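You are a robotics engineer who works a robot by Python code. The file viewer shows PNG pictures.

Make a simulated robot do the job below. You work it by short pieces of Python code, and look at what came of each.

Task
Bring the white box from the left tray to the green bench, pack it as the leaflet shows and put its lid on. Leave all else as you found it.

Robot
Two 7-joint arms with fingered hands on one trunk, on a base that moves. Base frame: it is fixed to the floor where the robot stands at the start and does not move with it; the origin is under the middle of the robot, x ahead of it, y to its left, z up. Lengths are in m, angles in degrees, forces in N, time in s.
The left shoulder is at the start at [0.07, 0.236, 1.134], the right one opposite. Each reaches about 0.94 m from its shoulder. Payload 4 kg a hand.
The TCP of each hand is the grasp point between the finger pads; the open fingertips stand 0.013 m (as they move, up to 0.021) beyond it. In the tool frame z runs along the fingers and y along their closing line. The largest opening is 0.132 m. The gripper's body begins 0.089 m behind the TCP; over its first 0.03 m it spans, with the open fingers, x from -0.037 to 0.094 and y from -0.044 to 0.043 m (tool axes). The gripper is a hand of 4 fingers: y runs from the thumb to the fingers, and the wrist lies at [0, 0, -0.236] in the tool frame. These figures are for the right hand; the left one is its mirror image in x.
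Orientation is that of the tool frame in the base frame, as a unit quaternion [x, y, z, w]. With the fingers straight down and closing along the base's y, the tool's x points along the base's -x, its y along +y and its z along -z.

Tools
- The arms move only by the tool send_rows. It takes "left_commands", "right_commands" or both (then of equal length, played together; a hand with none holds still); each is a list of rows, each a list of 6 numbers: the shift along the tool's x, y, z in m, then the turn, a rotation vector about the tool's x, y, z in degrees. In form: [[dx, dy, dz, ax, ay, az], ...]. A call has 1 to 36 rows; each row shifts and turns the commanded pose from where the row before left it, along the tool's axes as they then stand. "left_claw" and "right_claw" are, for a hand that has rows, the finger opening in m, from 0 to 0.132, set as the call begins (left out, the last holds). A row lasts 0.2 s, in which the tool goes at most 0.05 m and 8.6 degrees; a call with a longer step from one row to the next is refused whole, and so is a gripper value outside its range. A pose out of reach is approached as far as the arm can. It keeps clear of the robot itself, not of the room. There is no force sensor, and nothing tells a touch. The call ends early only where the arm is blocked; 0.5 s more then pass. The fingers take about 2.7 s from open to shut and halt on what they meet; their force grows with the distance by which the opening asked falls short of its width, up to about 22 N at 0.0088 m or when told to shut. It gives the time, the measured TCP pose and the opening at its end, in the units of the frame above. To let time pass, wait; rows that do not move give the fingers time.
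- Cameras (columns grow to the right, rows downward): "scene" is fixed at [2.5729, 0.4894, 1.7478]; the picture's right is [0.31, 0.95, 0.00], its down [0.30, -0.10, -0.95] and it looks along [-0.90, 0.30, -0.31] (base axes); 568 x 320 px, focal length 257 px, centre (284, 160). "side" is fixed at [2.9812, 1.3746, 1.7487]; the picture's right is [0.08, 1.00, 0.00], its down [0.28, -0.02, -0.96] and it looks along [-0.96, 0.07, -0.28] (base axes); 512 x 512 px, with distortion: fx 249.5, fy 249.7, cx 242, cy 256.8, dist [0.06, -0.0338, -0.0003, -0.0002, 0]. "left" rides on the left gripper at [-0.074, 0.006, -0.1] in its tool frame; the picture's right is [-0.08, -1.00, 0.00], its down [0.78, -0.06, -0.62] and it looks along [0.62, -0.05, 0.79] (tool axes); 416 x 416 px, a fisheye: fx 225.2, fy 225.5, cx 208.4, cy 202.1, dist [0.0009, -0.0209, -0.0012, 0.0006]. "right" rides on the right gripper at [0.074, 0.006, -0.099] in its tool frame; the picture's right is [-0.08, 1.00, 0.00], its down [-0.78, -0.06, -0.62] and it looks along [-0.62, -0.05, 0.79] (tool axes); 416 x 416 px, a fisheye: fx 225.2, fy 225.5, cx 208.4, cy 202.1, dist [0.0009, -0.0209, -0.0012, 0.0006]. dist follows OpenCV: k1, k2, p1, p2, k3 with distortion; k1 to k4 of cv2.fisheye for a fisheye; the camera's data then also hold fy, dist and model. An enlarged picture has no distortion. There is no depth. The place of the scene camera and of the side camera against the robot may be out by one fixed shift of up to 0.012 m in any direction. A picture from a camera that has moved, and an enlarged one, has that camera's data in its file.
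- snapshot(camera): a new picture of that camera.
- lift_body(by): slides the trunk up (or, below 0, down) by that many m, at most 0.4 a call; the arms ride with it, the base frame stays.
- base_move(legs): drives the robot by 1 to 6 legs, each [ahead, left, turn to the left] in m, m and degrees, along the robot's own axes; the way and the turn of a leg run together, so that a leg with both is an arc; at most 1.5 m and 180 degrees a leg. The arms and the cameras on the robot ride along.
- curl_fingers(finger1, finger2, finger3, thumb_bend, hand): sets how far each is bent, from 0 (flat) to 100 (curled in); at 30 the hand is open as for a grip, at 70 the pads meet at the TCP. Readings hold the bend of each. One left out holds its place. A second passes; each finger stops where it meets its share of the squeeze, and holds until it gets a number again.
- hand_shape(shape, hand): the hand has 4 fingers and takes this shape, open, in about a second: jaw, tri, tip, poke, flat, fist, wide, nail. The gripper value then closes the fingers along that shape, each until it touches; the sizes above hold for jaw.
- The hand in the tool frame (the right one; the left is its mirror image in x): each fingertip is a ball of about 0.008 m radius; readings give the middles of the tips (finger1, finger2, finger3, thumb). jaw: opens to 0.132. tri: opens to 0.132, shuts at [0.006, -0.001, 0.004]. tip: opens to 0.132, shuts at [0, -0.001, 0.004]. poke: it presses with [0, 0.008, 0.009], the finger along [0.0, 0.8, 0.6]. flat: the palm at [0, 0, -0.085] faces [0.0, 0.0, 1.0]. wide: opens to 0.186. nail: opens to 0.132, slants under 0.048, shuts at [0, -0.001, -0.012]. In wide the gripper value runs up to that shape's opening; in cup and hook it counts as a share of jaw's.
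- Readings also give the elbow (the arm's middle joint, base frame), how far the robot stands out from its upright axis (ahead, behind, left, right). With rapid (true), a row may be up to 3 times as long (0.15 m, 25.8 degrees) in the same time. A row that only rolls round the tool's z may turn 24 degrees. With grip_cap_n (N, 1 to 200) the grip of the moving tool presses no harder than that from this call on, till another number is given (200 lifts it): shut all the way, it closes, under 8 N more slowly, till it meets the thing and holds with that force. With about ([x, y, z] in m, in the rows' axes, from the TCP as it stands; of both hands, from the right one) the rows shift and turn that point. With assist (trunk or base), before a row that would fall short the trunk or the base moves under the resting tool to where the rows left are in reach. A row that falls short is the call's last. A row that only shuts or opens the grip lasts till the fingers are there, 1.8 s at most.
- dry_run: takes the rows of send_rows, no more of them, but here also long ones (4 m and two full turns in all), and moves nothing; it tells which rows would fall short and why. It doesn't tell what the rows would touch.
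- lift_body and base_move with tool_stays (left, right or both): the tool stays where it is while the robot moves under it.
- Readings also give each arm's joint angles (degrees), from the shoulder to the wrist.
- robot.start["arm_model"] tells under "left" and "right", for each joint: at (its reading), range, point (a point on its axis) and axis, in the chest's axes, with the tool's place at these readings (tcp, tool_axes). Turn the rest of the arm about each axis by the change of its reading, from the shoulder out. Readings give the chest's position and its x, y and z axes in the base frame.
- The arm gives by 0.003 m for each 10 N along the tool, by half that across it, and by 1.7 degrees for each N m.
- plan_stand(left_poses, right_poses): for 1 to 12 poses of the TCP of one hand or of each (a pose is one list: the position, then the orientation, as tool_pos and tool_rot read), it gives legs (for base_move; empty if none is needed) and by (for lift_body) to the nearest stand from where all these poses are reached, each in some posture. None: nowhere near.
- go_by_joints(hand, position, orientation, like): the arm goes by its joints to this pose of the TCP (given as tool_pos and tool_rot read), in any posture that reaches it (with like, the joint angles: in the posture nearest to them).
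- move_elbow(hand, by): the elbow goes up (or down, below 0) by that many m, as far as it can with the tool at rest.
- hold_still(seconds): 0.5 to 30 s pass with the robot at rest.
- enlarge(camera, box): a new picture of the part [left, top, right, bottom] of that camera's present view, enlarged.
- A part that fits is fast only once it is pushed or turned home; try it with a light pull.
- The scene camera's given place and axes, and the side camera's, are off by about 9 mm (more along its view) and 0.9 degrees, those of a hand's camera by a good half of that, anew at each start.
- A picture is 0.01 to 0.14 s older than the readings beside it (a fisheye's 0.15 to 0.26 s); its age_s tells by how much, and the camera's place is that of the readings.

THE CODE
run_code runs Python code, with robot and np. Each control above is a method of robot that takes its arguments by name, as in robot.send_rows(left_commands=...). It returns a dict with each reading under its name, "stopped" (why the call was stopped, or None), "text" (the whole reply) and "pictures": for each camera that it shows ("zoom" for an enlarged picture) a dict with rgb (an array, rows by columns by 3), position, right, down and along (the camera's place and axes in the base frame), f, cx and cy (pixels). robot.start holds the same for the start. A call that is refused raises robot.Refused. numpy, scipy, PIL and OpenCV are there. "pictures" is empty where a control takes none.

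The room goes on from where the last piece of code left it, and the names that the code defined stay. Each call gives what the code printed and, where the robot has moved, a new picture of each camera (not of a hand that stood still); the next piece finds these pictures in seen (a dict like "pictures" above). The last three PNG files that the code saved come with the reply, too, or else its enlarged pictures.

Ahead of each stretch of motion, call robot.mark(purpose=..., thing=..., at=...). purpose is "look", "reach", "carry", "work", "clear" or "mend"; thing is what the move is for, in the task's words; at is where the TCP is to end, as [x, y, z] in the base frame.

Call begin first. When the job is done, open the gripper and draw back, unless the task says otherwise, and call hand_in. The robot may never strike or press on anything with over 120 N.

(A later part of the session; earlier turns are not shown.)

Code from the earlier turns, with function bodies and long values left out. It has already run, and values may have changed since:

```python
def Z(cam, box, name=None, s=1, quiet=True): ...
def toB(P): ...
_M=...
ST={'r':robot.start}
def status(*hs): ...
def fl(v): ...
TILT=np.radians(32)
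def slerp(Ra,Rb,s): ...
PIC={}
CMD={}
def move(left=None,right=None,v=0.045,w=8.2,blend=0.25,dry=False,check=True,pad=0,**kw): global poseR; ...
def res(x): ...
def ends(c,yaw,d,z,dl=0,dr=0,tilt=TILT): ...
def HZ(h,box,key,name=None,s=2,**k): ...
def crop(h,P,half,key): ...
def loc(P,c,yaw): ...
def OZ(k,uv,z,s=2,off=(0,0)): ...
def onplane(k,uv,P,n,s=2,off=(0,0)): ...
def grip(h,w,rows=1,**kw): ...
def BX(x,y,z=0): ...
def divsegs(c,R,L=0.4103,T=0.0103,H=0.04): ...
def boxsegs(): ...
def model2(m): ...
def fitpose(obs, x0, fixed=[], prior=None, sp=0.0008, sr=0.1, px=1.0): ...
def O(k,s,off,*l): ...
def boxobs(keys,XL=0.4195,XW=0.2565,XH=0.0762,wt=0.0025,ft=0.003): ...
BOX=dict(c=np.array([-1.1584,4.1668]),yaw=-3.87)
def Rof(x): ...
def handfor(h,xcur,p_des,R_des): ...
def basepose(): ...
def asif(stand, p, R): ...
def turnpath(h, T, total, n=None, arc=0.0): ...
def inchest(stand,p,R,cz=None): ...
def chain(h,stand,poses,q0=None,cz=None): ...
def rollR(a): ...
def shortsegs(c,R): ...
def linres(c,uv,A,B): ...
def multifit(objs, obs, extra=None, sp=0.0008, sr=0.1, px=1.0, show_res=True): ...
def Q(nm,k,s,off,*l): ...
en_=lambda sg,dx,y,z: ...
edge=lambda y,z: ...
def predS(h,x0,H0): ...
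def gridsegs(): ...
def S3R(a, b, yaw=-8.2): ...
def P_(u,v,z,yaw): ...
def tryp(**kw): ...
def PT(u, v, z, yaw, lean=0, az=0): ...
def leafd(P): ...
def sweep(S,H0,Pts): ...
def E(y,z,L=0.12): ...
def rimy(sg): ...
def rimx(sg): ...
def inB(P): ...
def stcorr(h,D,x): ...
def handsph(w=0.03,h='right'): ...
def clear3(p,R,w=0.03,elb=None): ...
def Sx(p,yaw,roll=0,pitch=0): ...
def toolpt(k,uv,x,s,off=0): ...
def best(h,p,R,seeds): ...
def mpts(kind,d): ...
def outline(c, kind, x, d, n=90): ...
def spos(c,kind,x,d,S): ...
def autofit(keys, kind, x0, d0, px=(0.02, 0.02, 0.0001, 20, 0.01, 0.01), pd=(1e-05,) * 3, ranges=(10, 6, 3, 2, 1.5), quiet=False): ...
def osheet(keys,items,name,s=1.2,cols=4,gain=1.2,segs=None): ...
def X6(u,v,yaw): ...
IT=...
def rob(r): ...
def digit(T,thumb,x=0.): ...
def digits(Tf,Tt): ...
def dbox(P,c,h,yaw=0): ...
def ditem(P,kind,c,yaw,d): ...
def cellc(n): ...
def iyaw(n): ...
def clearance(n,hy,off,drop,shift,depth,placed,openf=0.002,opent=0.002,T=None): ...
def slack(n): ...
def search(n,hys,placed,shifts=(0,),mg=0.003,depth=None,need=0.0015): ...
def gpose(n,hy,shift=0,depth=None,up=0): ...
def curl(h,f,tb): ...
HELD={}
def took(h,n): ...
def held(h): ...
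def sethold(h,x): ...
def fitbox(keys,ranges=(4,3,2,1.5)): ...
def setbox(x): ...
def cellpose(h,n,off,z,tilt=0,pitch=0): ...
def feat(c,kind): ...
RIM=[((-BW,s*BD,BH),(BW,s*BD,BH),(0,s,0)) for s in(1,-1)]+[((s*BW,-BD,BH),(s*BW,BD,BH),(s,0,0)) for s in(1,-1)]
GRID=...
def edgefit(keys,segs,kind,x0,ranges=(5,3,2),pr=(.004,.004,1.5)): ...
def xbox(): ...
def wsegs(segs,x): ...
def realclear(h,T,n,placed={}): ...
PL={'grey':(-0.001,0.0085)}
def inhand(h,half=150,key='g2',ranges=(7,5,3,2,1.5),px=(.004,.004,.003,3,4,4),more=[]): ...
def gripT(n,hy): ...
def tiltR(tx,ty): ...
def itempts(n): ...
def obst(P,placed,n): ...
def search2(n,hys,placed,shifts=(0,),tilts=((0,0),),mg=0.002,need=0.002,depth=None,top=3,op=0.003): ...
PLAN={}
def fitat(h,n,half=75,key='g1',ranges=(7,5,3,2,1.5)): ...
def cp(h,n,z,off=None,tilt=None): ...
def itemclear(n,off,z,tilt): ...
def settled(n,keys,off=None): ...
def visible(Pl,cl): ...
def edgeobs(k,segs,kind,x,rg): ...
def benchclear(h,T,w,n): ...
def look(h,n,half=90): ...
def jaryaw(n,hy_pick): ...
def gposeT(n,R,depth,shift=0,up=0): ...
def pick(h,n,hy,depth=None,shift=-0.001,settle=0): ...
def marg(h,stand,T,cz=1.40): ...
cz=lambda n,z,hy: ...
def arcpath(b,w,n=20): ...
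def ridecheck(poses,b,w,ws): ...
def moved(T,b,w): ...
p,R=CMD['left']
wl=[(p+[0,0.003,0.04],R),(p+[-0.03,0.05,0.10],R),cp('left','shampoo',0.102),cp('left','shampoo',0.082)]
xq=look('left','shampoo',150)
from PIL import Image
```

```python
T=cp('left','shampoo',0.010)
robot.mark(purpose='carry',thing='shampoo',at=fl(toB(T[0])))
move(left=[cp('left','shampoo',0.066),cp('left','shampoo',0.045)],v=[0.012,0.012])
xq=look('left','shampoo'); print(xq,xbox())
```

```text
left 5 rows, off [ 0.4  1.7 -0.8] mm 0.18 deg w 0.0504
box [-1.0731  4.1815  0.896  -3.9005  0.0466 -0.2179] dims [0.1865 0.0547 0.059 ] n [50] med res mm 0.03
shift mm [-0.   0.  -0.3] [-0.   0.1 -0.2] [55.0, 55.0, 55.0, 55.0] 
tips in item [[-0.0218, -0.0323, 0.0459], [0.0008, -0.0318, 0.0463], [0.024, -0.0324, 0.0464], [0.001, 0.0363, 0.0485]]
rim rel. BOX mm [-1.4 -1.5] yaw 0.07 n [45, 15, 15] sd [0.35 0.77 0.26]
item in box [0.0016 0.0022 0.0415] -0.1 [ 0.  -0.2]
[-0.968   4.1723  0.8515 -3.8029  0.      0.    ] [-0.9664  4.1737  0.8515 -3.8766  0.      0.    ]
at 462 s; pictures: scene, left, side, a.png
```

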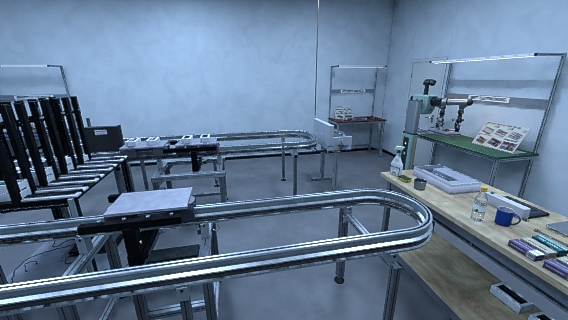

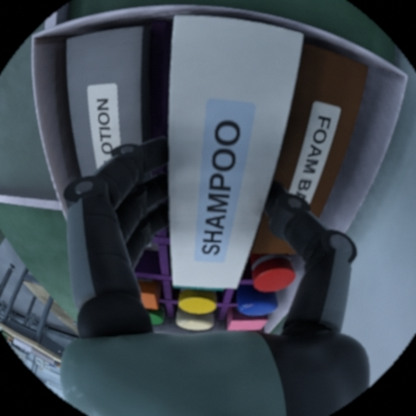

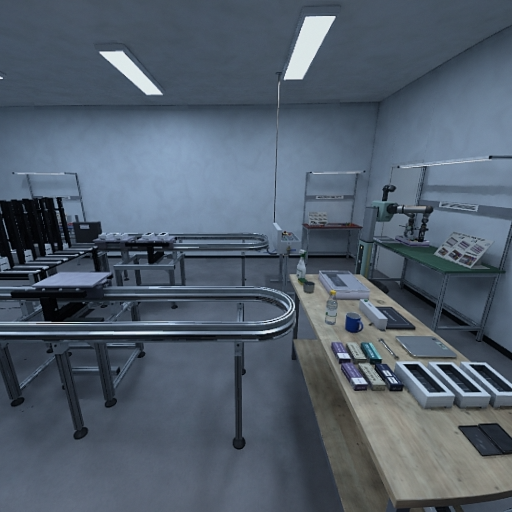

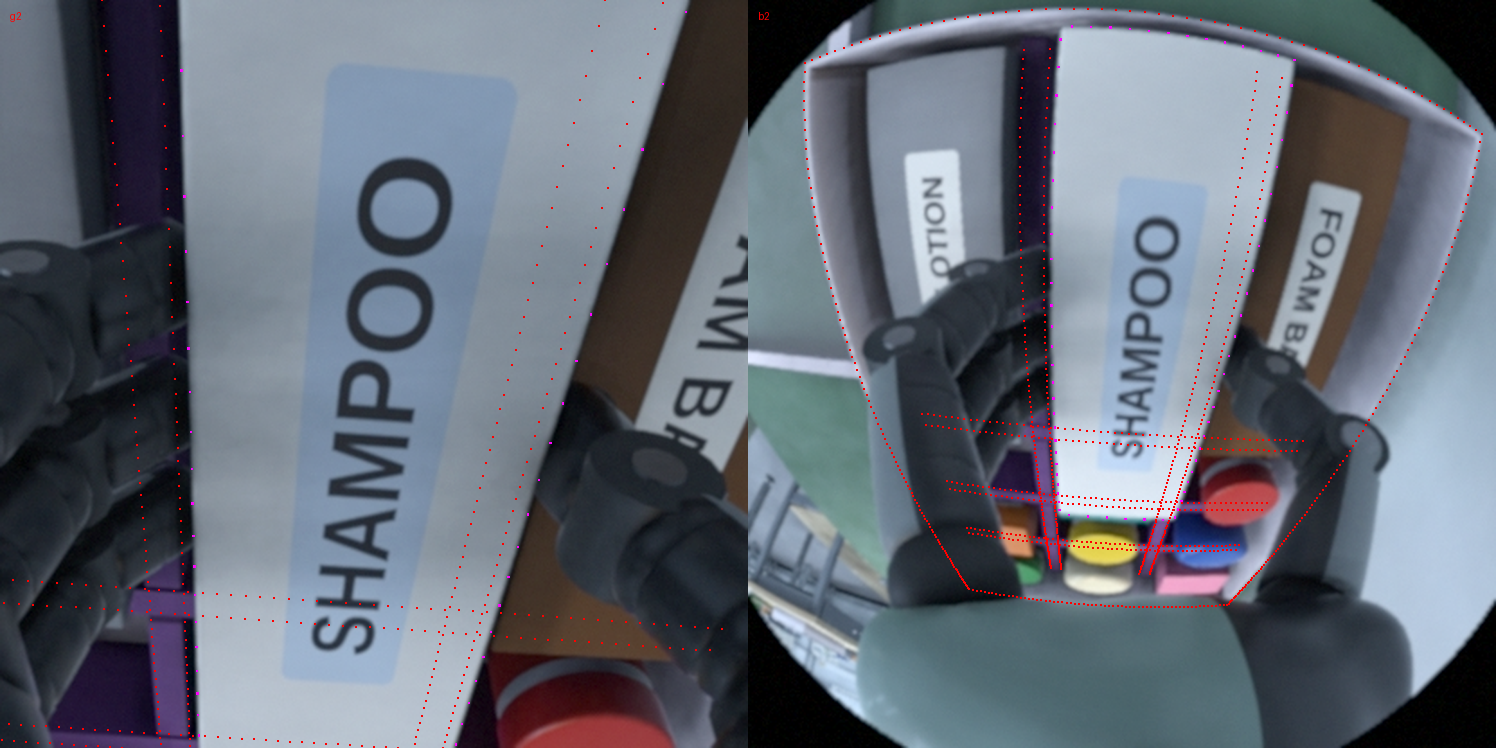

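```python
setbox(0.5*(xq+xbox())+np.r_[(xq-xbox())[:2]*0.25,0,0,0,0])
PLAN['shampoo']['off']=[0.0,-0.0008]
for z in [0.012,0.009,0.007]:
    T=cp('left','shampoo',z); print(z,T[0].round(4),realclear('left',T,'shampoo',PL))
move(left=[cp('left','shampoo',0.03),cp('left','shampoo',0.0095)],v=[0.012,0.010])
xq=look('left','shampoo'); print(xq,xbox())
```

```text
0.012 [-1.0737  4.1786  0.9155] {'div': 7.2, 'grey': 4.5, 'brown': 4.0}
0.009 [-1.0737  4.1786  0.9125] {'div': 4.3, 'grey': 3.1, 'brown': 3.0}
0.007 [-1.0737  4.1786  0.9105] {'div': 2.4, 'grey': 1.7, 'brown': 2.5}
left 5 rows, off [-0.5  0.1  0.6] mm 0.31 deg w 0.0504
box [-1.0746  4.179   0.861  -3.9274  0.0385 -0.1312] dims [0.1865 0.0547 0.059 ] n [50] med res mm 0.05
shift mm [-0.  -0.  -0.2] [-0.1  0.1 -0.1] [55.0, 55.0, 55.0, 55.0] 
tips in item [[-0.0222, -0.0334, 0.0472], [0.0004, -0.0328, 0.0477], [0.0236, -0.0335, 0.0478], [0.0005, 0.0352, 0.0498]]
rim rel. BOX mm [0.4 0.3] yaw 0.02 n [30, 12] sd [0.55 0.48 0.44]
item in box [-0.0005 -0.0011  0.0065] -0.1 [ 0.  -0.1]
[-0.9672  4.1729  0.8515 -3.8171  0.      0.    ] [-0.9676  4.1726  0.8515 -3.8398  0.      0.    ]
at 463 s; pictures: scene, left, side, a.png
```

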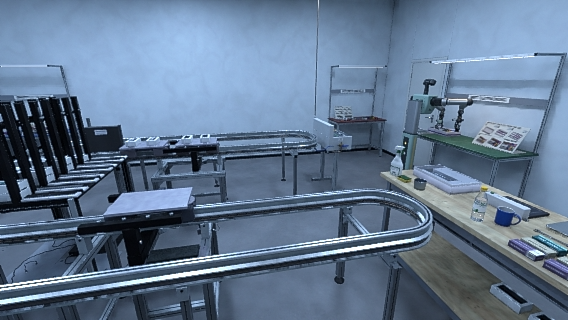

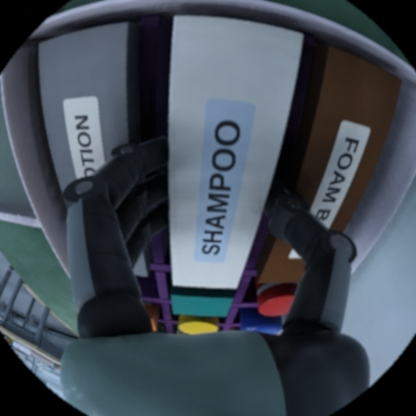

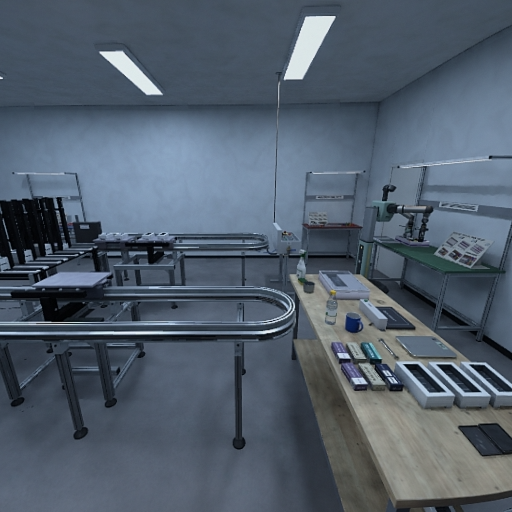

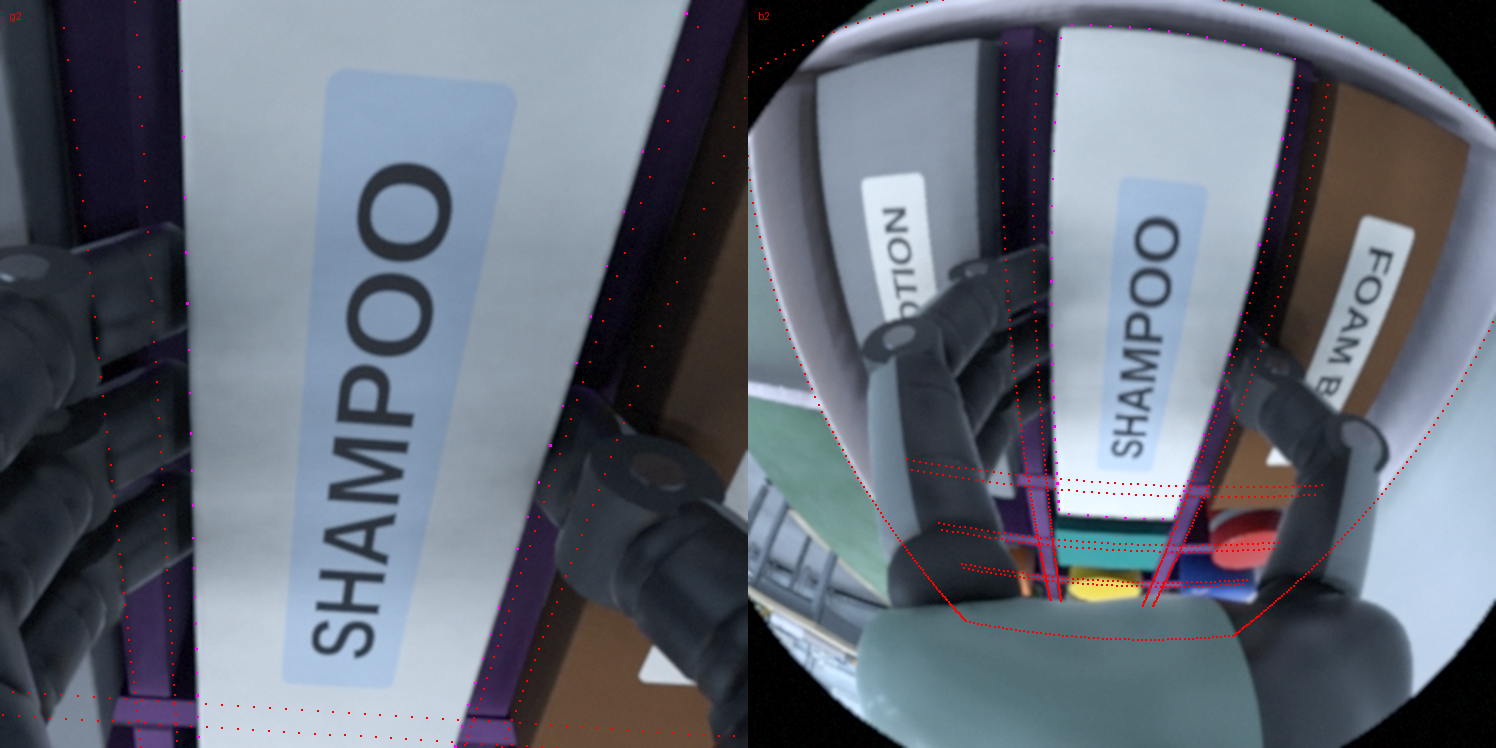

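```python
move(left=[cp('left','shampoo',0.007)],v=0.005)
p,R=CMD['left']
robot.mark(purpose='clear',thing='shampoo',at=fl(toB(p+[0,0,0.07])))
grip('left',0.059)
move(left=[(p+[0,0,0.02],R),(p+[0,0,0.07],R)],v=[0.012,0.025])
PL['shampoo']=(-0.0005,-0.001)
HZ('left',None,'b2')
osheet(['b2'],[settled('shampoo',0)],'a.png',1.8,segs=wsegs(RIM,xbox())+wsegs(GRID,xbox()))
```

```text
left 1 rows, off [-0.2 -0.1 -0.3] mm 0.12 deg w 0.05
left w 0.0585 [52.0, 52.0, 52.0, 52.0] [[-0.0222, 0.0366, 0.0058], [-0.0005, 0.037, 0.0056], [0.0234, 0.0371, 0.0052], [-0.0001, -0.0398, 0.0032]]
left 5 rows, off [-0.2  1.2  0.4] mm 0.18 deg w 0.0597
at 467 s; pictures: scene, left, side, a.png
```

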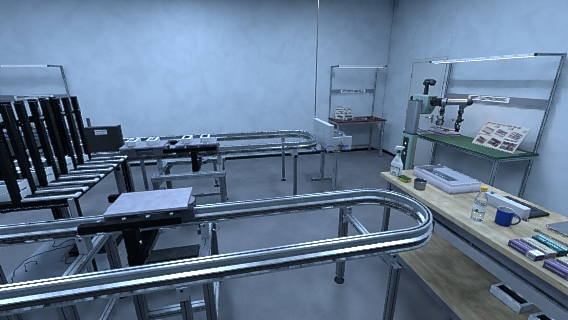

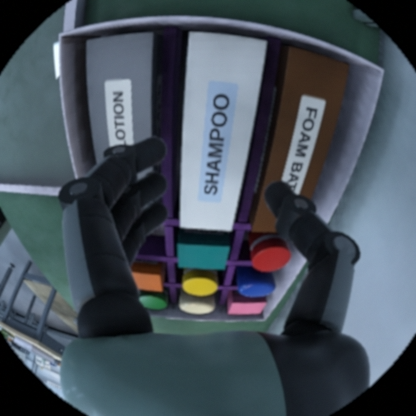

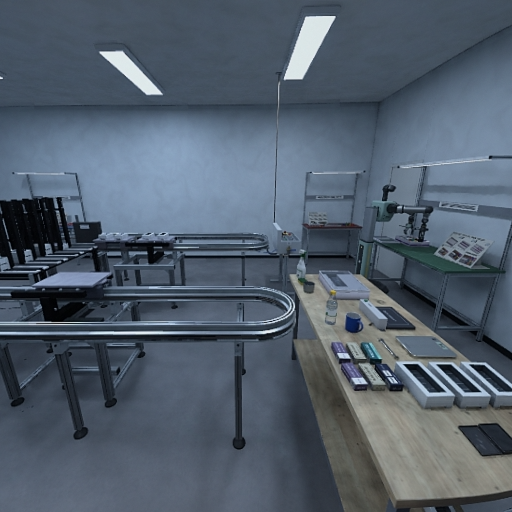

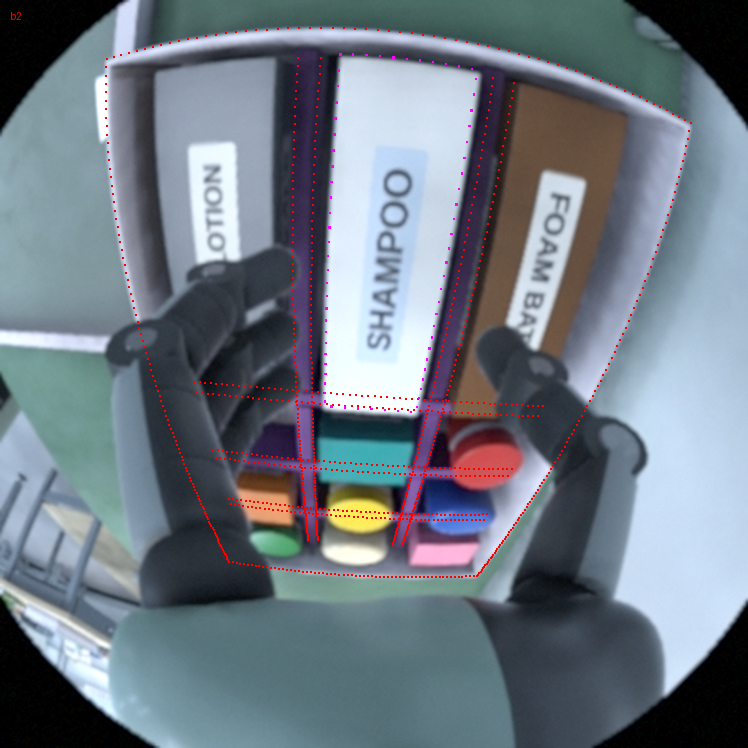

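```python
LID={'c':np.array([-1.2103,3.9068]),'yaw':-3.87}
A=ends(LID['c'],LID['yaw'],0.218,0.8605); B=ends(BOX['c'],BOX['yaw'],0.218,0.925)
for T in A+B: print(T[0].round(4),T[1].round(3).tolist())
print(TILT)
```

```text
[-1.3678  3.9175  0.904 ] [[-0.067, -0.846, 0.529], [-0.998, 0.057, -0.036], [0.0, -0.53, -0.848]]
[-1.0528  3.8961  0.904 ] [[0.067, 0.846, -0.529], [0.998, -0.057, 0.036], [0.0, -0.53, -0.848]]
[-1.1251  4.1832  0.9685] [[-0.067, -0.846, 0.529], [-0.998, 0.057, -0.035], [0.0, -0.53, -0.848]]
[-0.8101  4.1621  0.9685] [[0.067, 0.846, -0.529], [0.998, -0.057, 0.035], [0.0, -0.53, -0.848]]
0.5585053606381855
at 467 s; pictures: none, as the robot has not moved
```

```python
def marg2(h,stand,T,cz):
    sd=[np.array(ST['r'][h+'_joint angles'])*[1,1,1,1,1,1,0]+[0,0,0,0,0,0,-120],[95,25,-110,90,-68,10,-120],[60,60,-90,100,-60,0,-120],[80,10,-110,110,-60,-10,-120],[40,30,-60,90,-60,10,-120]]
    b=best(h,*inchest(stand,*T,cz),sd); return None if b is None else (int(b[0]),int(b[1][6]))
A2=ends(LID['c'],LID['yaw'],0.218,0.96); B2=ends(BOX['c'],BOX['yaw'],0.218,0.97)
import time
t0=time.time()
for stand in [tuple(basepose()),(-0.95,3.54,93),(-1.0,3.52,90),(-1.09,3.46,86)]:
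    for cz in [1.40,1.28,1.16]:
        print(np.round(stand,2),cz,[marg2(h,stand,P[i],cz) for P in (A,A2,B2,B) for i,h in enumerate(('left','right'))])
print(time.time()-t0); print(_M['left']['lo'],_M['left']['hi'])
```

```text
[-0.84  3.56 93.05] 1.4 [None, (30, -105), None, (29, -84), (20, -149), (34, -121), (18, -148), (37, -125)]
[-0.84  3.56 93.05] 1.28 [None, (28, -80), None, (27, -64), (19, -148), (28, -112), (20, -148), (30, -115)]
[-0.84  3.56 93.05] 1.16 [None, (26, -61), None, (26, -53), (10, -145), (24, -106), (14, -146), (25, -108)]
[-0.95  3.54 93.  ] 1.4 [(35, -171), (34, -112), (19, -170), (22, -92), (28, -140), (33, -132), (26, -141), (37, -134)]
[-0.95  3.54 93.  ] 1.28 [(16, -169), (20, -88), (1, -167), (13, -71), (28, -137), (26, -125), (29, -138), (28, -127)]
[-0.95  3.54 93.  ] 1.16 [None, (12, -69), None, (12, -59), (23, -134), (21, -121), (26, -135), (22, -122)]
[-1.    3.52 90.  ] 1.4 [(37, -165), (34, -117), (23, -162), (22, -99), (30, -137), (35, -137), (28, -138), (36, -138)]
[-1.    3.52 90.  ] 1.28 [(20, -161), (20, -96), (6, -157), (14, -80), (30, -134), (27, -132), (31, -135), (29, -134)]
[-1.    3.52 90.  ] 1.16 [(3, -156), (13, -78), None, (12, -68), (26, -130), (22, -129), (28, -132), (23, -130)]
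[-1.09  3.46 86.  ] 1.4 [(40, -154), (41, -126), (28, -149), (30, -113), (22, -130), (11, -133), (18, -127), (7, -126)]
[-1.09  3.46 86.  ] 1.28 [(26, -148), (28, -111), (14, -142), (22, -99), (25, -129), (11, -136), (25, -130), (12, -136)]
[-1.09  3.46 86.  ] 1.16 [(12, -141), (21, -96), (2, -138), (21, -88), (19, -124), (4, -130), (22, -126), (7, -133)]
7.507479190826416
[ -66.  -23. -147.    2.  -84. -115. -172.] [170. 147. 147. 144.  84. 115. 172.]
at 467 s; pictures: none, as the robot has not moved
```

```python
for stand in [(-1.03,3.51,89),(-1.04,3.51,88),(-1.05,3.505,88),(-1.03,3.52,87)]:
    print(np.round(stand,2),round(np.hypot(stand[0]+1.245,stand[1]-3.795),3),[marg2(h,stand,P[i],1.40) for P in (A,A2,B2,B) for i,h in enumerate(('left','right'))])
STL=(-1.04,3.51,88)
HOV=ends(LID['c'],LID['yaw'],0.236,0.965)
WL=asif(STL,*HOV[0]); WR=asif(STL,*HOV[1]); print(WL[0],WR[0])
pl=turnpath('left',WL,-86,2,0.02)
pr=[(0.5*(CMD['right'][0]+cp('right','black',0.10)[0])+[0,0,0.005],slerp(CMD['right'][1],cp('right','black',0.10)[1],0.6)),cp('right','black',0.10)]
print([p[0].round(3) for p in pl],[p[0].round(3) for p in pr])
S=move(left=pl,right=pr,dry=True)
```

```text
[-1.03  3.51 89.  ] 0.357 [(38, -161), (34, -120), (25, -157), (22, -103), (30, -136), (33, -139), (28, -137), (31, -140)]
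[-1.04  3.51 88.  ] 0.351 [(39, -160), (34, -121), (26, -156), (22, -105), (31, -135), (31, -140), (30, -136), (30, -141)]
[-1.05  3.5  88.  ] 0.349 [(39, -159), (34, -121), (26, -154), (23, -106), (31, -135), (29, -141), (29, -136), (28, -141)]
[-1.03  3.52 87.  ] 0.349 [(39, -162), (34, -120), (26, -157), (22, -103), (33, -136), (33, -139), (32, -137), (31, -140)]
[-1.2158  3.9371  1.0085] [-0.8641  3.9444  1.0085]
[array([-1.145,  4.058,  1.015]), array([-1.216,  3.937,  1.008])] [array([-0.776,  4.072,  1.012]), array([-0.941,  4.083,  1.005])]
21 rows; right hand would fall short: row 11, 12, 13, 14, 15, 16, 17, 18, 19, 20, 21 (row 11: joint 5, 7 at its end (1 is at the shoulder); short by 0.013 m and 8.0 degrees; another posture of the arm reaches the last pose; with assist the robot looks for a place from which the rows are in reach)
left fingertips at the last pose, as now bent (base frame): [[-0.814, 4.07, 0.984], [-0.816, 4.047, 0.984], [-0.817, 4.024, 0.984], [-0.751, 4.042, 1.027]]
right fingertips at the last pose, as now bent (base frame): [[-0.476, 4.181, 1.0], [-0.473, 4.158, 1.0], [-0.483, 4.136, 1.0], [-0.527, 4.167, 1.002]]
at 467 s; pictures: scene, side
```

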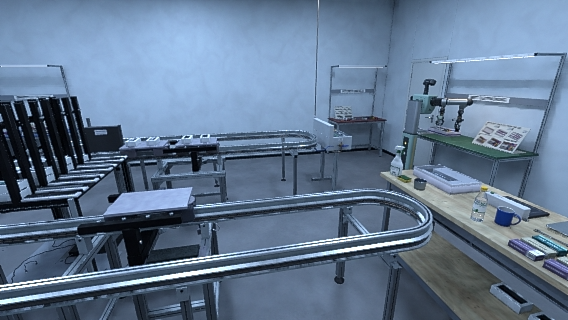

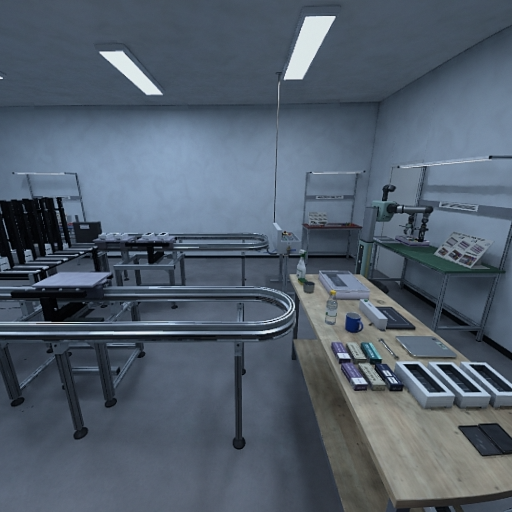

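```python
T=cp('right','black',0.10); print(T[0].round(4),T[1].round(3))
a0=np.degrees(np.arctan2(CMD['right'][1][1,1],CMD['right'][1][0,1])); a1=np.degrees(np.arctan2(T[1][1,1],T[1][0,1])); tot=(a1-a0)%360; print(a0,a1,tot)
for z in [0.03,0.02,0.012,0.009,0.006]: print(z,realclear('right',cp('right','black',z),'black',PL))
print(ST['r']['right_fingertips'])
pl=turnpath('left',WL,-86,3,0.02); pr=turnpath('right',T,tot,3,0.005)
S=move(left=pl,right=pr,dry=True)
# least distance of the two hands on the way
m=9
for (a,b) in zip(S['left'],S['right']):
    La=handsph(0.132,'left'); Lb=handsph(0.035,'right'); Pa=La[:,:3]@a[1].T+a[0]; Pb=Lb[:,:3]@b[1].T+b[0]
    m=min(m,(np.linalg.norm(Pa[:,None]-Pb[None],axis=2)-La[:,3][:,None]-Lb[:,3][None]).min())
print(m, min((handsph(0.132,'left')[:,:3]@a[1].T+a[0])[:,2].min() for a in S['left']))
```

```text
[-0.9407  4.083   1.0047] [[ 0.056  0.998  0.011]
 [ 0.998 -0.056 -0.011]
 [-0.01   0.012 -1.   ]]
153.15639565128447 -3.215076134939169 203.62852821377635
0.03 {'wall': 7.6, 'grey': 14.7, 'orange': 16.9}
0.02 {'wall': 7.0, 'div': 15.8, 'grey': 9.3, 'orange': 10.1}
0.012 {'wall': 6.7, 'div': 7.8, 'grey': 6.2, 'orange': 4.6}
0.009 {'wall': 6.7, 'div': 4.8, 'grey': 5.0, 'orange': 2.9}
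0.006 {'wall': 6.6, 'div': 1.8, 'grey': 3.8, 'orange': 0.6}
[[0.0231, 0.0192, 0.0048], [0.0, 0.0251, 0.0056], [-0.023, 0.0193, 0.0067], [-0.0002, -0.0297, 0.003]]
26 rows; every row is in reach
0.19153891911951895 0.965
at 467 s; pictures: scene, side
```

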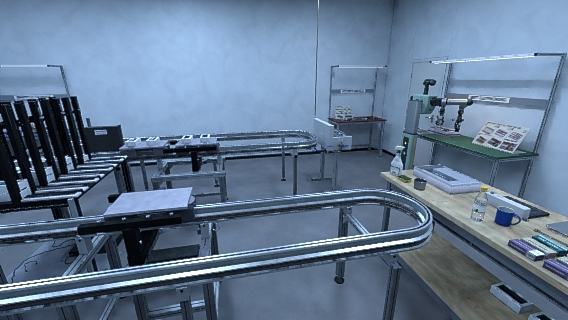

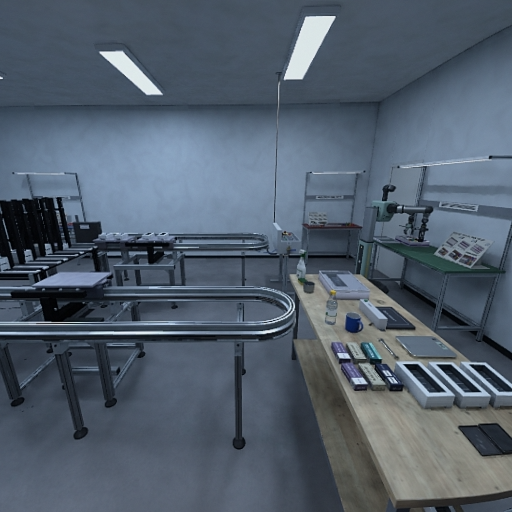

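```python
T2=cp('right','black',0.078)
robot.mark(purpose='carry',thing='black deodorant',at=fl(toB(cp('right','black',0.009)[0])))
move(left=pl+[WL],right=pr+[T2],v=[0.045,0.045,0.045,0.015],left_claw=0.132)
print(status())
xq=look('right','black'); print(xq,xbox())
```

```text
left 28 rows, off [-1.1 -0.2  0.2] mm 0.26 deg w 0.1321
right 28 rows, off [0.2 1.  0.4] mm 0.11 deg w 0.0325
t 473.6 base(room) [-0.8354  3.5605] 93.05 chest z 1.3971
left [-1.2169  3.937   1.0087] y [-0.8476 -0.0129 -0.5305] z [ 0.5304  0.011  -0.8477] w 0.1321 bend [30.0, 30.0, 30.0, 28.0] 
    q [102.2, 83.8, -124.4, 108.4, -56.1, 23.9, -157.0] elb [-1.4198  3.6654  1.397 ]
right [-0.9404  4.0841  0.9831] y [ 0.9984 -0.0555  0.0107] z [ 0.0102 -0.0096 -0.9999] w 0.0325 bend [63.0, 60.0, 65.0, 58.0] 
    q [97.9, -9.8, -123.5, 72.1, -59.0, 17.9, -89.3] elb [-0.7068  3.9757  1.429 ]
None
oval [ -0.9426   4.0856   0.9282 -95.0091  -0.627   -0.1301] dims [0.0588 0.0425 0.066 ] n [72] med res mm 0.16
shift mm [-1.3  1.4 -1.6] [-1.2 -0.6 -0.1] [63.0, 60.0, 65.0, 58.0] 
tips in item [[-0.0218, 0.0206, 0.0504], [0.0011, 0.0273, 0.0497], [0.024, 0.02, 0.0507], [0.0031, -0.0275, 0.0515]]
rim rel. BOX mm [ 1.  -0.9] yaw 0.11 n [27, 28, 3, 43] sd [0.28 0.92 0.24]
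item in box [-0.0043  0.0028  0.0737] -91.3 [-0.6 -0.1]
[-0.9667  4.1716  0.8515 -3.7264  0.      0.    ] [-0.9676  4.1726  0.8515 -3.8398  0.      0.    ]
at 474 s; pictures: scene, right, left, side, a.png
```

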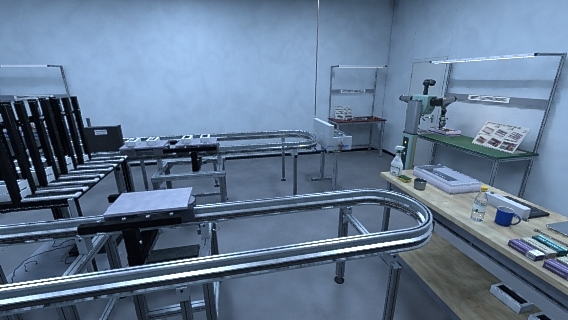

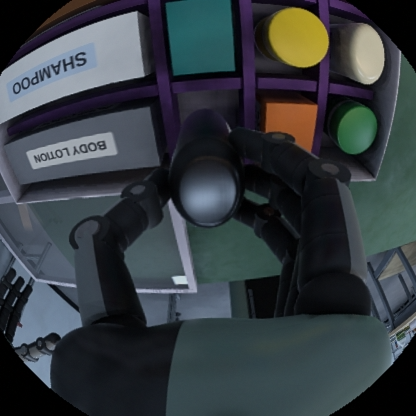

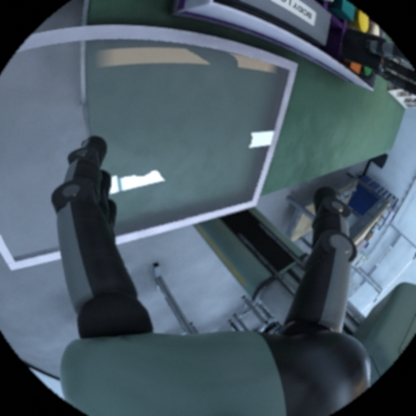

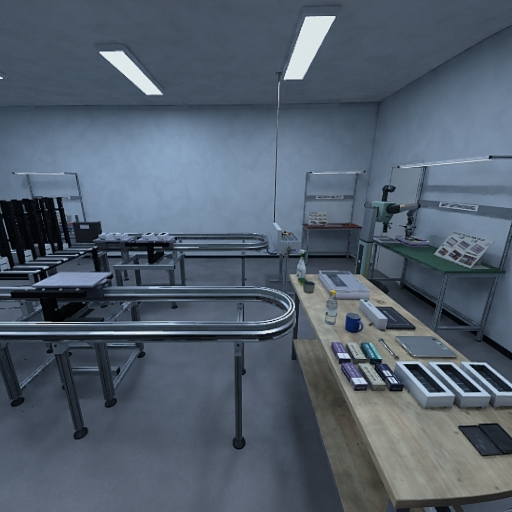

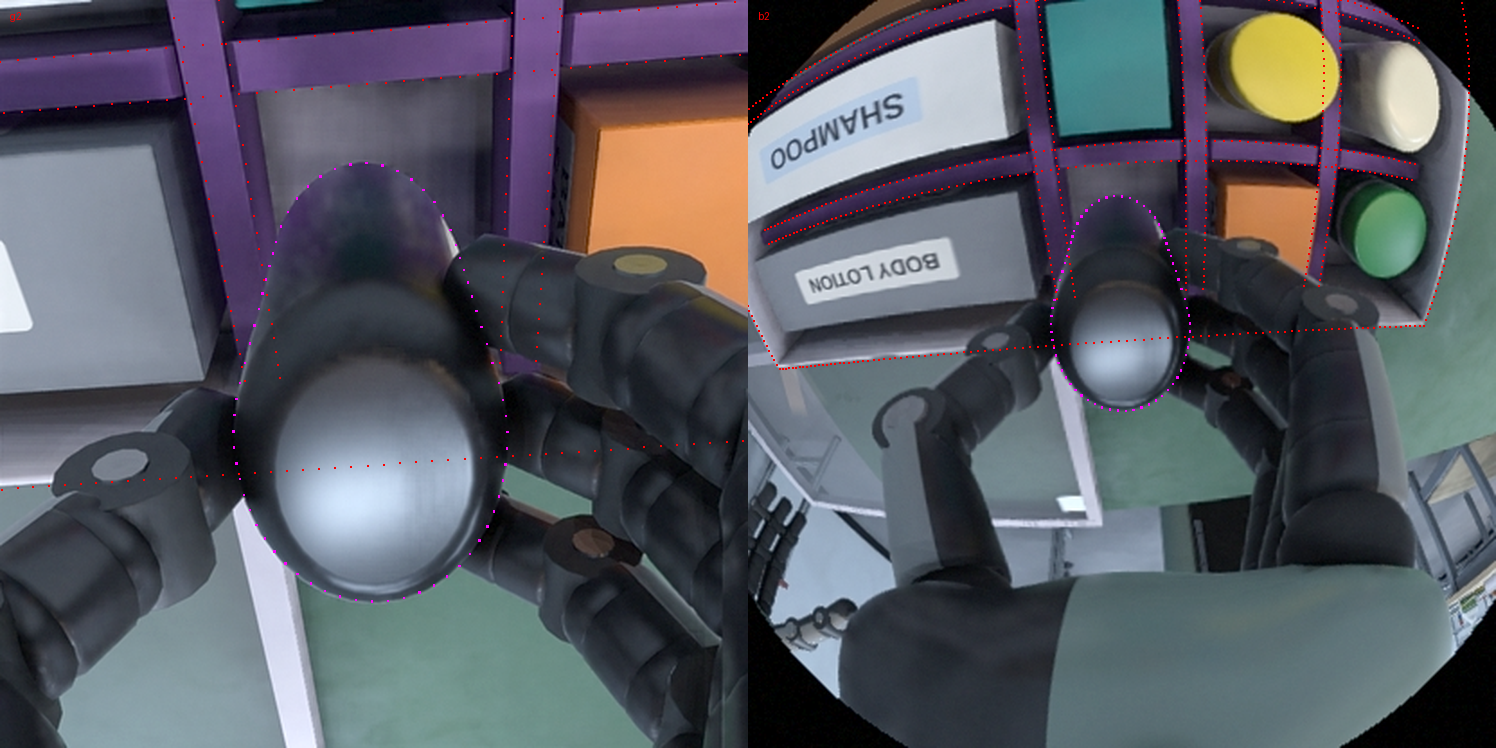

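```python
setbox(xq)
move(right=[cp('right','black',0.06),cp('right','black',0.036)],v=[0.012,0.012])
xq=look('right','black'); print(xq,xbox())
for z in [0.02,0.012,0.009,0.006]: print(z,realclear('right',cp('right','black',z),'black',PL))
```

```text
right 5 rows, off [-1.   0.1 -1.3] mm 0.33 deg w 0.0325
oval [ -0.9414   4.0825   0.8856 -96.725   -1.0766  -0.4094] dims [0.0588 0.0425 0.066 ] n [78] med res mm 0.15
shift mm [-0.8 -0.1 -1.4] [-3.  -1.1 -0.5] [63.0, 60.0, 65.0, 58.0] 
tips in item [[-0.0224, 0.0183, 0.052], [0.0002, 0.026, 0.0509], [0.0234, 0.0198, 0.0515], [0.0048, -0.0286, 0.052]]
rim rel. BOX mm [-3.8  2.7] yaw -0.0 n [2, 11, 15, 5, 21] sd [0.45 1.   0.33]
item in box [ 0.0008 -0.0029  0.0311] -93.0 [-1.1 -0.4]
[-0.9703  4.1745  0.8515 -3.7293  0.      0.    ] [-0.9667  4.1716  0.8515 -3.7264  0.      0.    ]
0.02 {'wall': 7.0, 'div': 18.6, 'grey': 11.0, 'orange': 12.3}
0.012 {'wall': 7.0, 'div': 10.6, 'grey': 7.8, 'orange': 7.0}
0.009 {'wall': 7.0, 'div': 7.6, 'grey': 6.6, 'orange': 4.8}
0.006 {'wall': 7.0, 'div': 4.6, 'grey': 5.4, 'orange': 3.0}
at 475 s; pictures: scene, right, side, a.png
```

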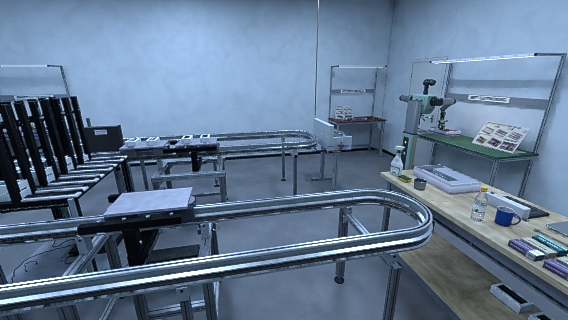

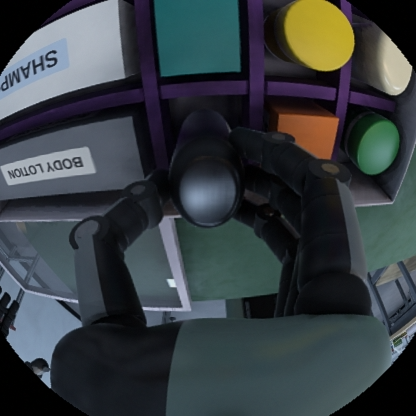

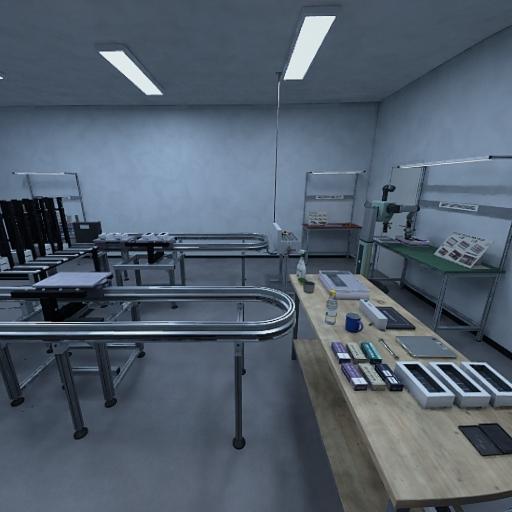

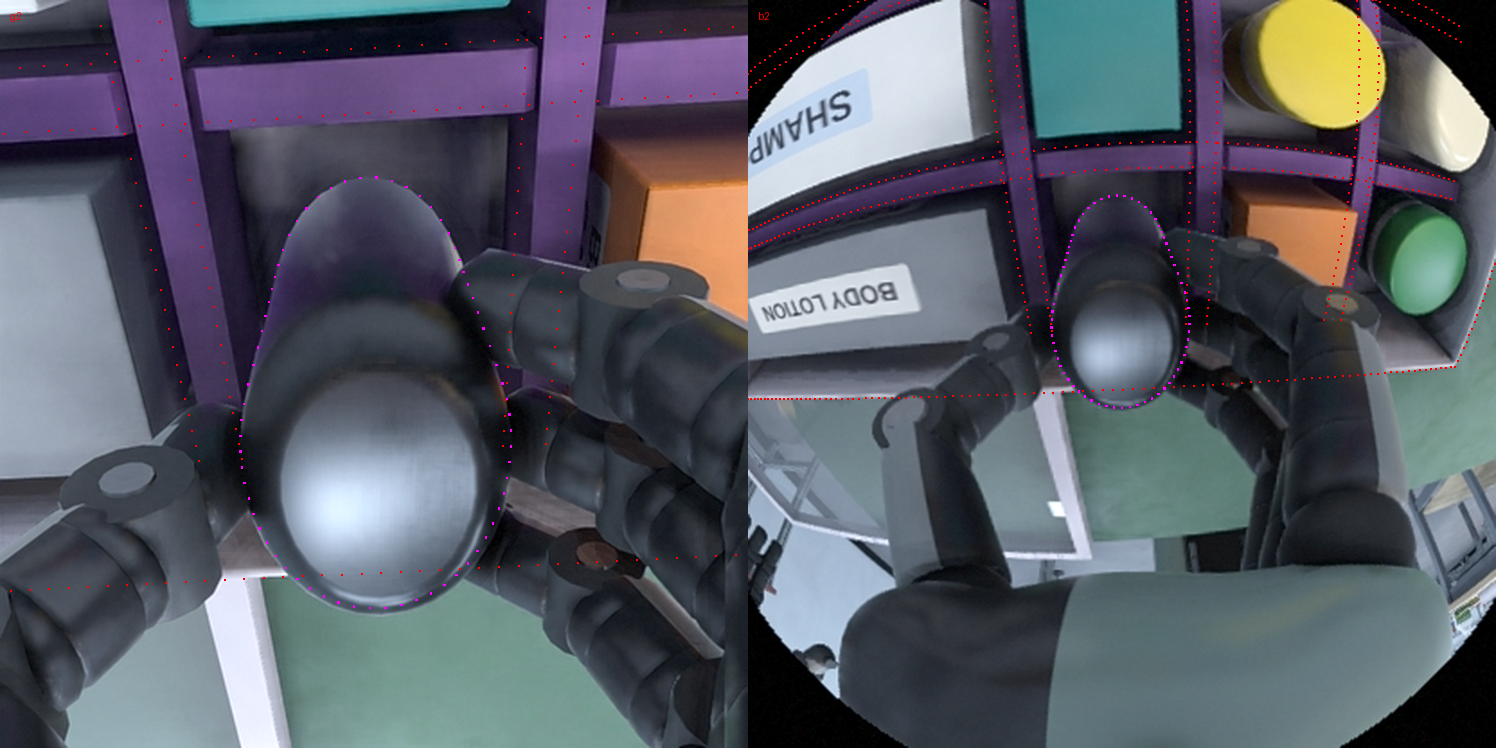

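```python
p,R=CMD['right']; T=(p+[-0.0004,0.0010,-0.0265],R); print(T[0],realclear('right',T,'black',PL))
move(right=[T],v=0.010)
xq=look('right','black'); print(xq,xbox())
```

```text
[-0.9403  4.0821  0.9154] {'wall': 7.2, 'div': 6.5, 'grey': 4.9, 'orange': 4.6}
right 4 rows, off [ 0.1  1.4 -0.1] mm 0.18 deg w 0.0328
oval [ -0.9422   4.0839   0.859  -99.4645  -0.6998  -0.6864] dims [0.0588 0.0425 0.066 ] n [80] med res mm 0.22
shift mm [-0.4  0.1 -0.1] [-2.7  0.4 -0.3] [63.0, 60.0, 64.0, 58.0] 
tips in item [[-0.0246, 0.0175, 0.0523], [-0.0025, 0.0264, 0.0515], [0.021, 0.0213, 0.0522], [0.0048, -0.028, 0.0524]]
rim rel. BOX mm [-4.8  3.3] yaw -0.12 n [11, 15, 8, 9, 9] sd [0.52 0.53 0.26]
item in box [ 0.0012 -0.002   0.0045] -95.6 [-0.7 -0.7]
[-0.9713  4.1752  0.8515 -3.8441  0.      0.    ] [-0.9667  4.1716  0.8515 -3.7264  0.      0.    ]
at 476 s; pictures: scene, right, side, a.png
```

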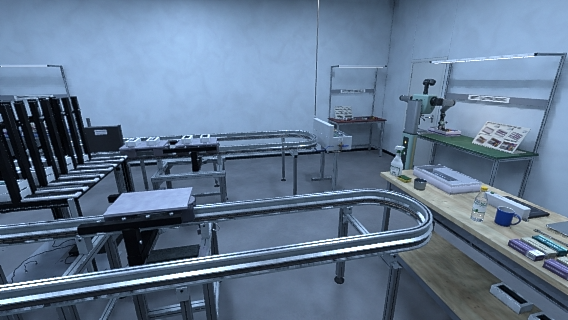

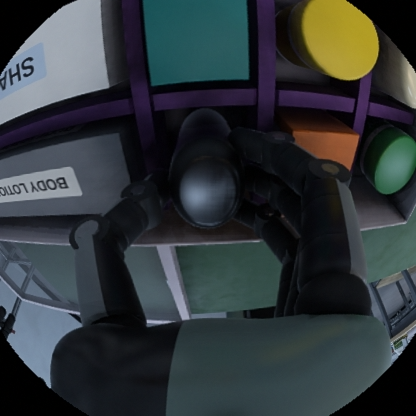

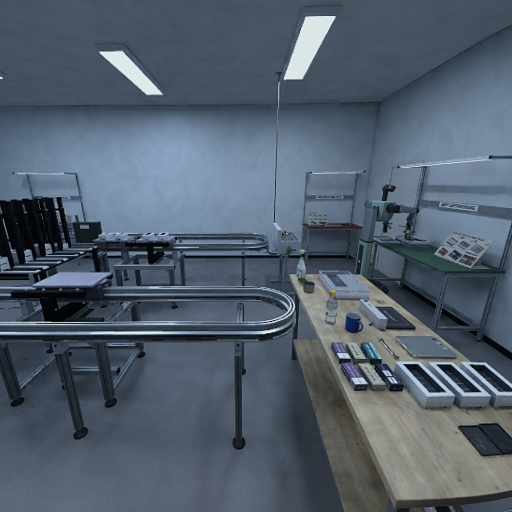

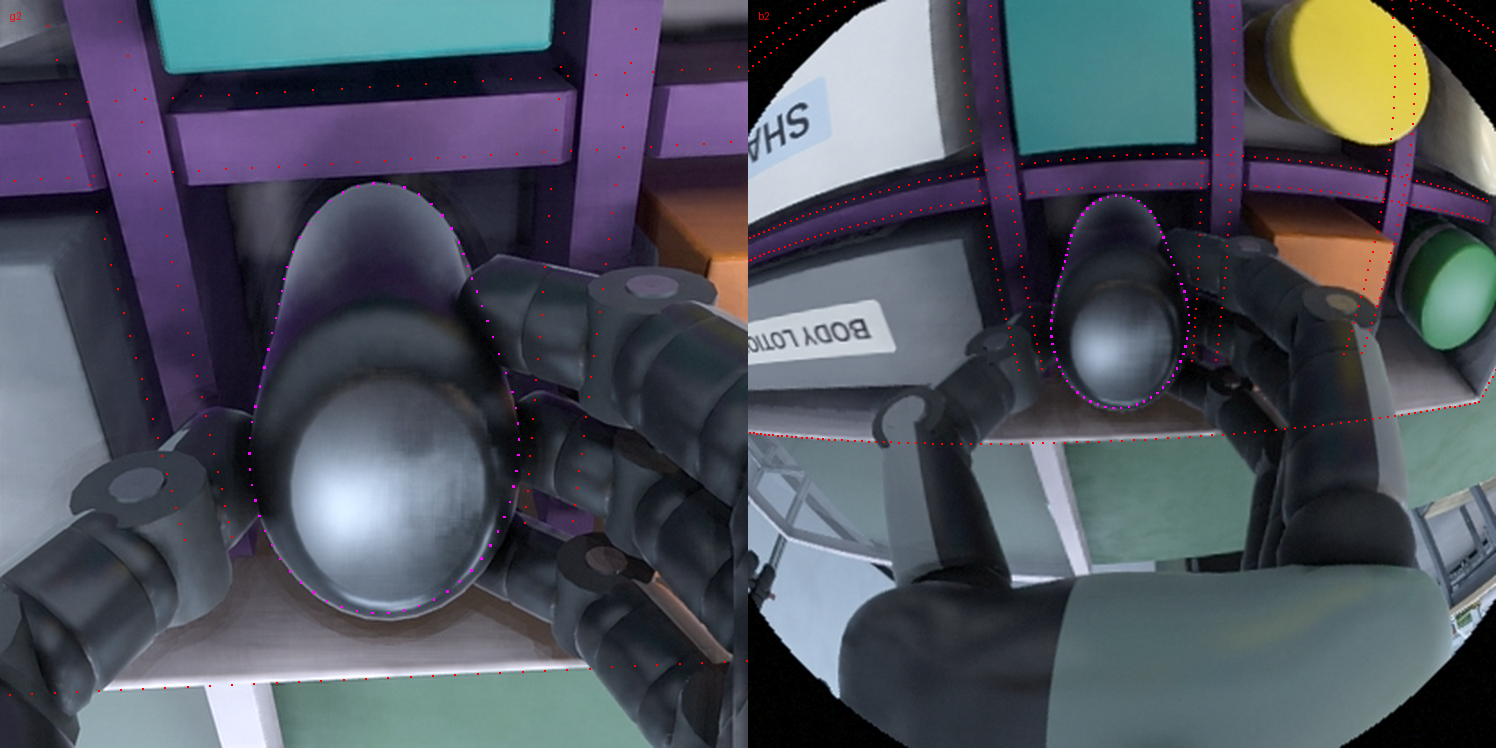

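```python
p,R=CMD['right']; move(right=[(p+[0,0,-0.0025],R)],v=0.005)
p,R=CMD['right']
robot.mark(purpose='clear',thing='black deodorant',at=fl(toB(p+[0,0,0.075])))
curl('right',[60.5,57,61.5],54)
move(right=[(p+[0,0,0.02],R),(p+[0,0,0.075],R)],v=[0.012,0.025])
print(ST['r']['right_bend'],ST['r']['right_grip_width'])
PL['black']=(-0.002,-0.001)
HZ('right',None,'b2')
osheet(['b2'],[settled('black',0)],'a.png',2.0,segs=wsegs(RIM,xbox())+wsegs(GRID,xbox()))
```

```text
right 1 rows, off [ 1.9 -0.9  0.4] mm 0.14 deg w 0.0328
478.0 right w 0.0457 [60.0, 59.0, 61.0, 57.0] [[0.0229, 0.0242, 0.0056], [-0.0004, 0.0268, 0.0048], [-0.0227, 0.0222, 0.0048], [0.0004, -0.0319, 0.0045]] None
right 5 rows, off [-0.1 -0.9  0.7] mm 0.07 deg w 0.0488
[60.0, 56.0, 61.0, 54.0] 0.0488
at 479 s; pictures: scene, right, side, a.png
```

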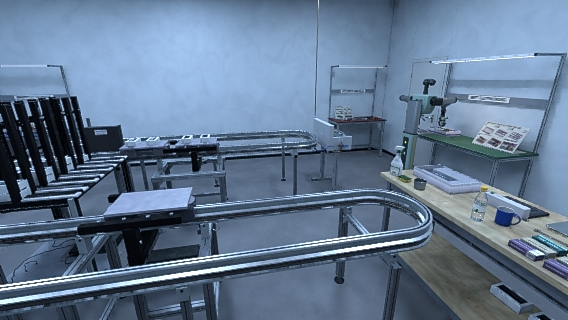

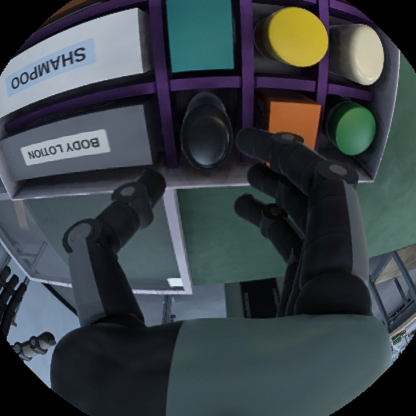

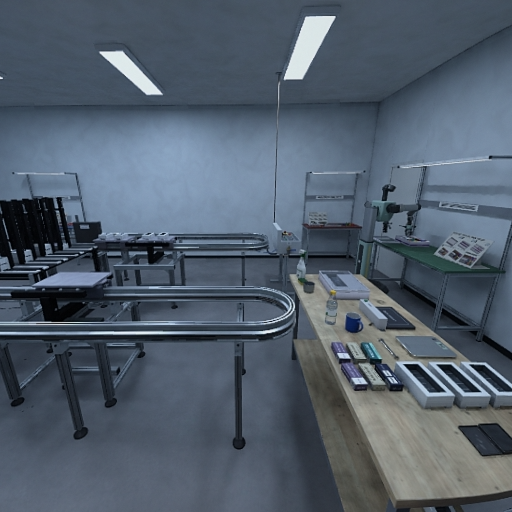

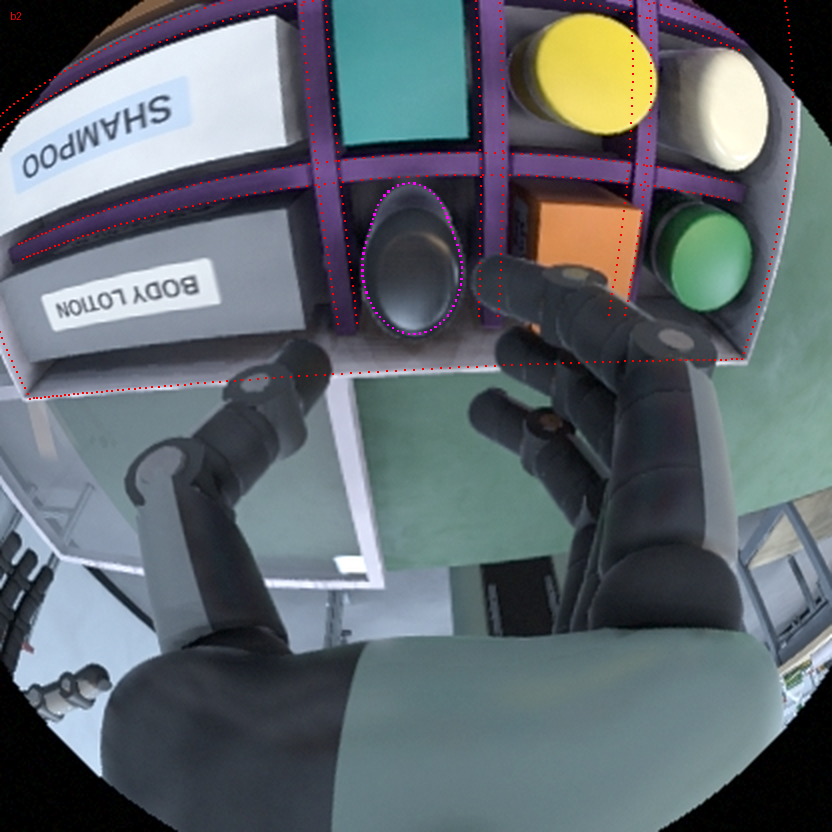

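```python
import os
for k in ['lf1','lf2','r14k','r14l','r21z','l13z']: print(k,PIC[k]['rgb'].shape)
ims=[Image.fromarray(PIC[k]['rgb']) for k in ['lf1','lf2']]
ims=[i.resize((int(i.width*950/max(i.size)),int(i.height*950/max(i.size))),Image.LANCZOS) for i in ims]
S_=Image.new('RGB',(1900,950)); S_.paste(ims[0],(0,0)); S_.paste(ims[1],(950,0)); S_.save('a.png')
ims=[Image.fromarray(PIC[k]['rgb']) for k in ['r14k','r14l','r21z','l13z']]
ims=[i.resize((int(i.width*480/max(i.size)),int(i.height*480/max(i.size))),Image.LANCZOS) for i in ims]
S_=Image.new('RGB',(1920,480))
for i,im in enumerate(ims): S_.paste(im,(480*i,0))
S_.save('b.png')
```

```text
lf1 (416, 416, 3)
lf2 (416, 416, 3)
r14k (416, 416, 3)
r14l (416, 416, 3)
r21z (416, 416, 3)
l13z (416, 416, 3)
at 479 s; pictures: a.png, b.png
```

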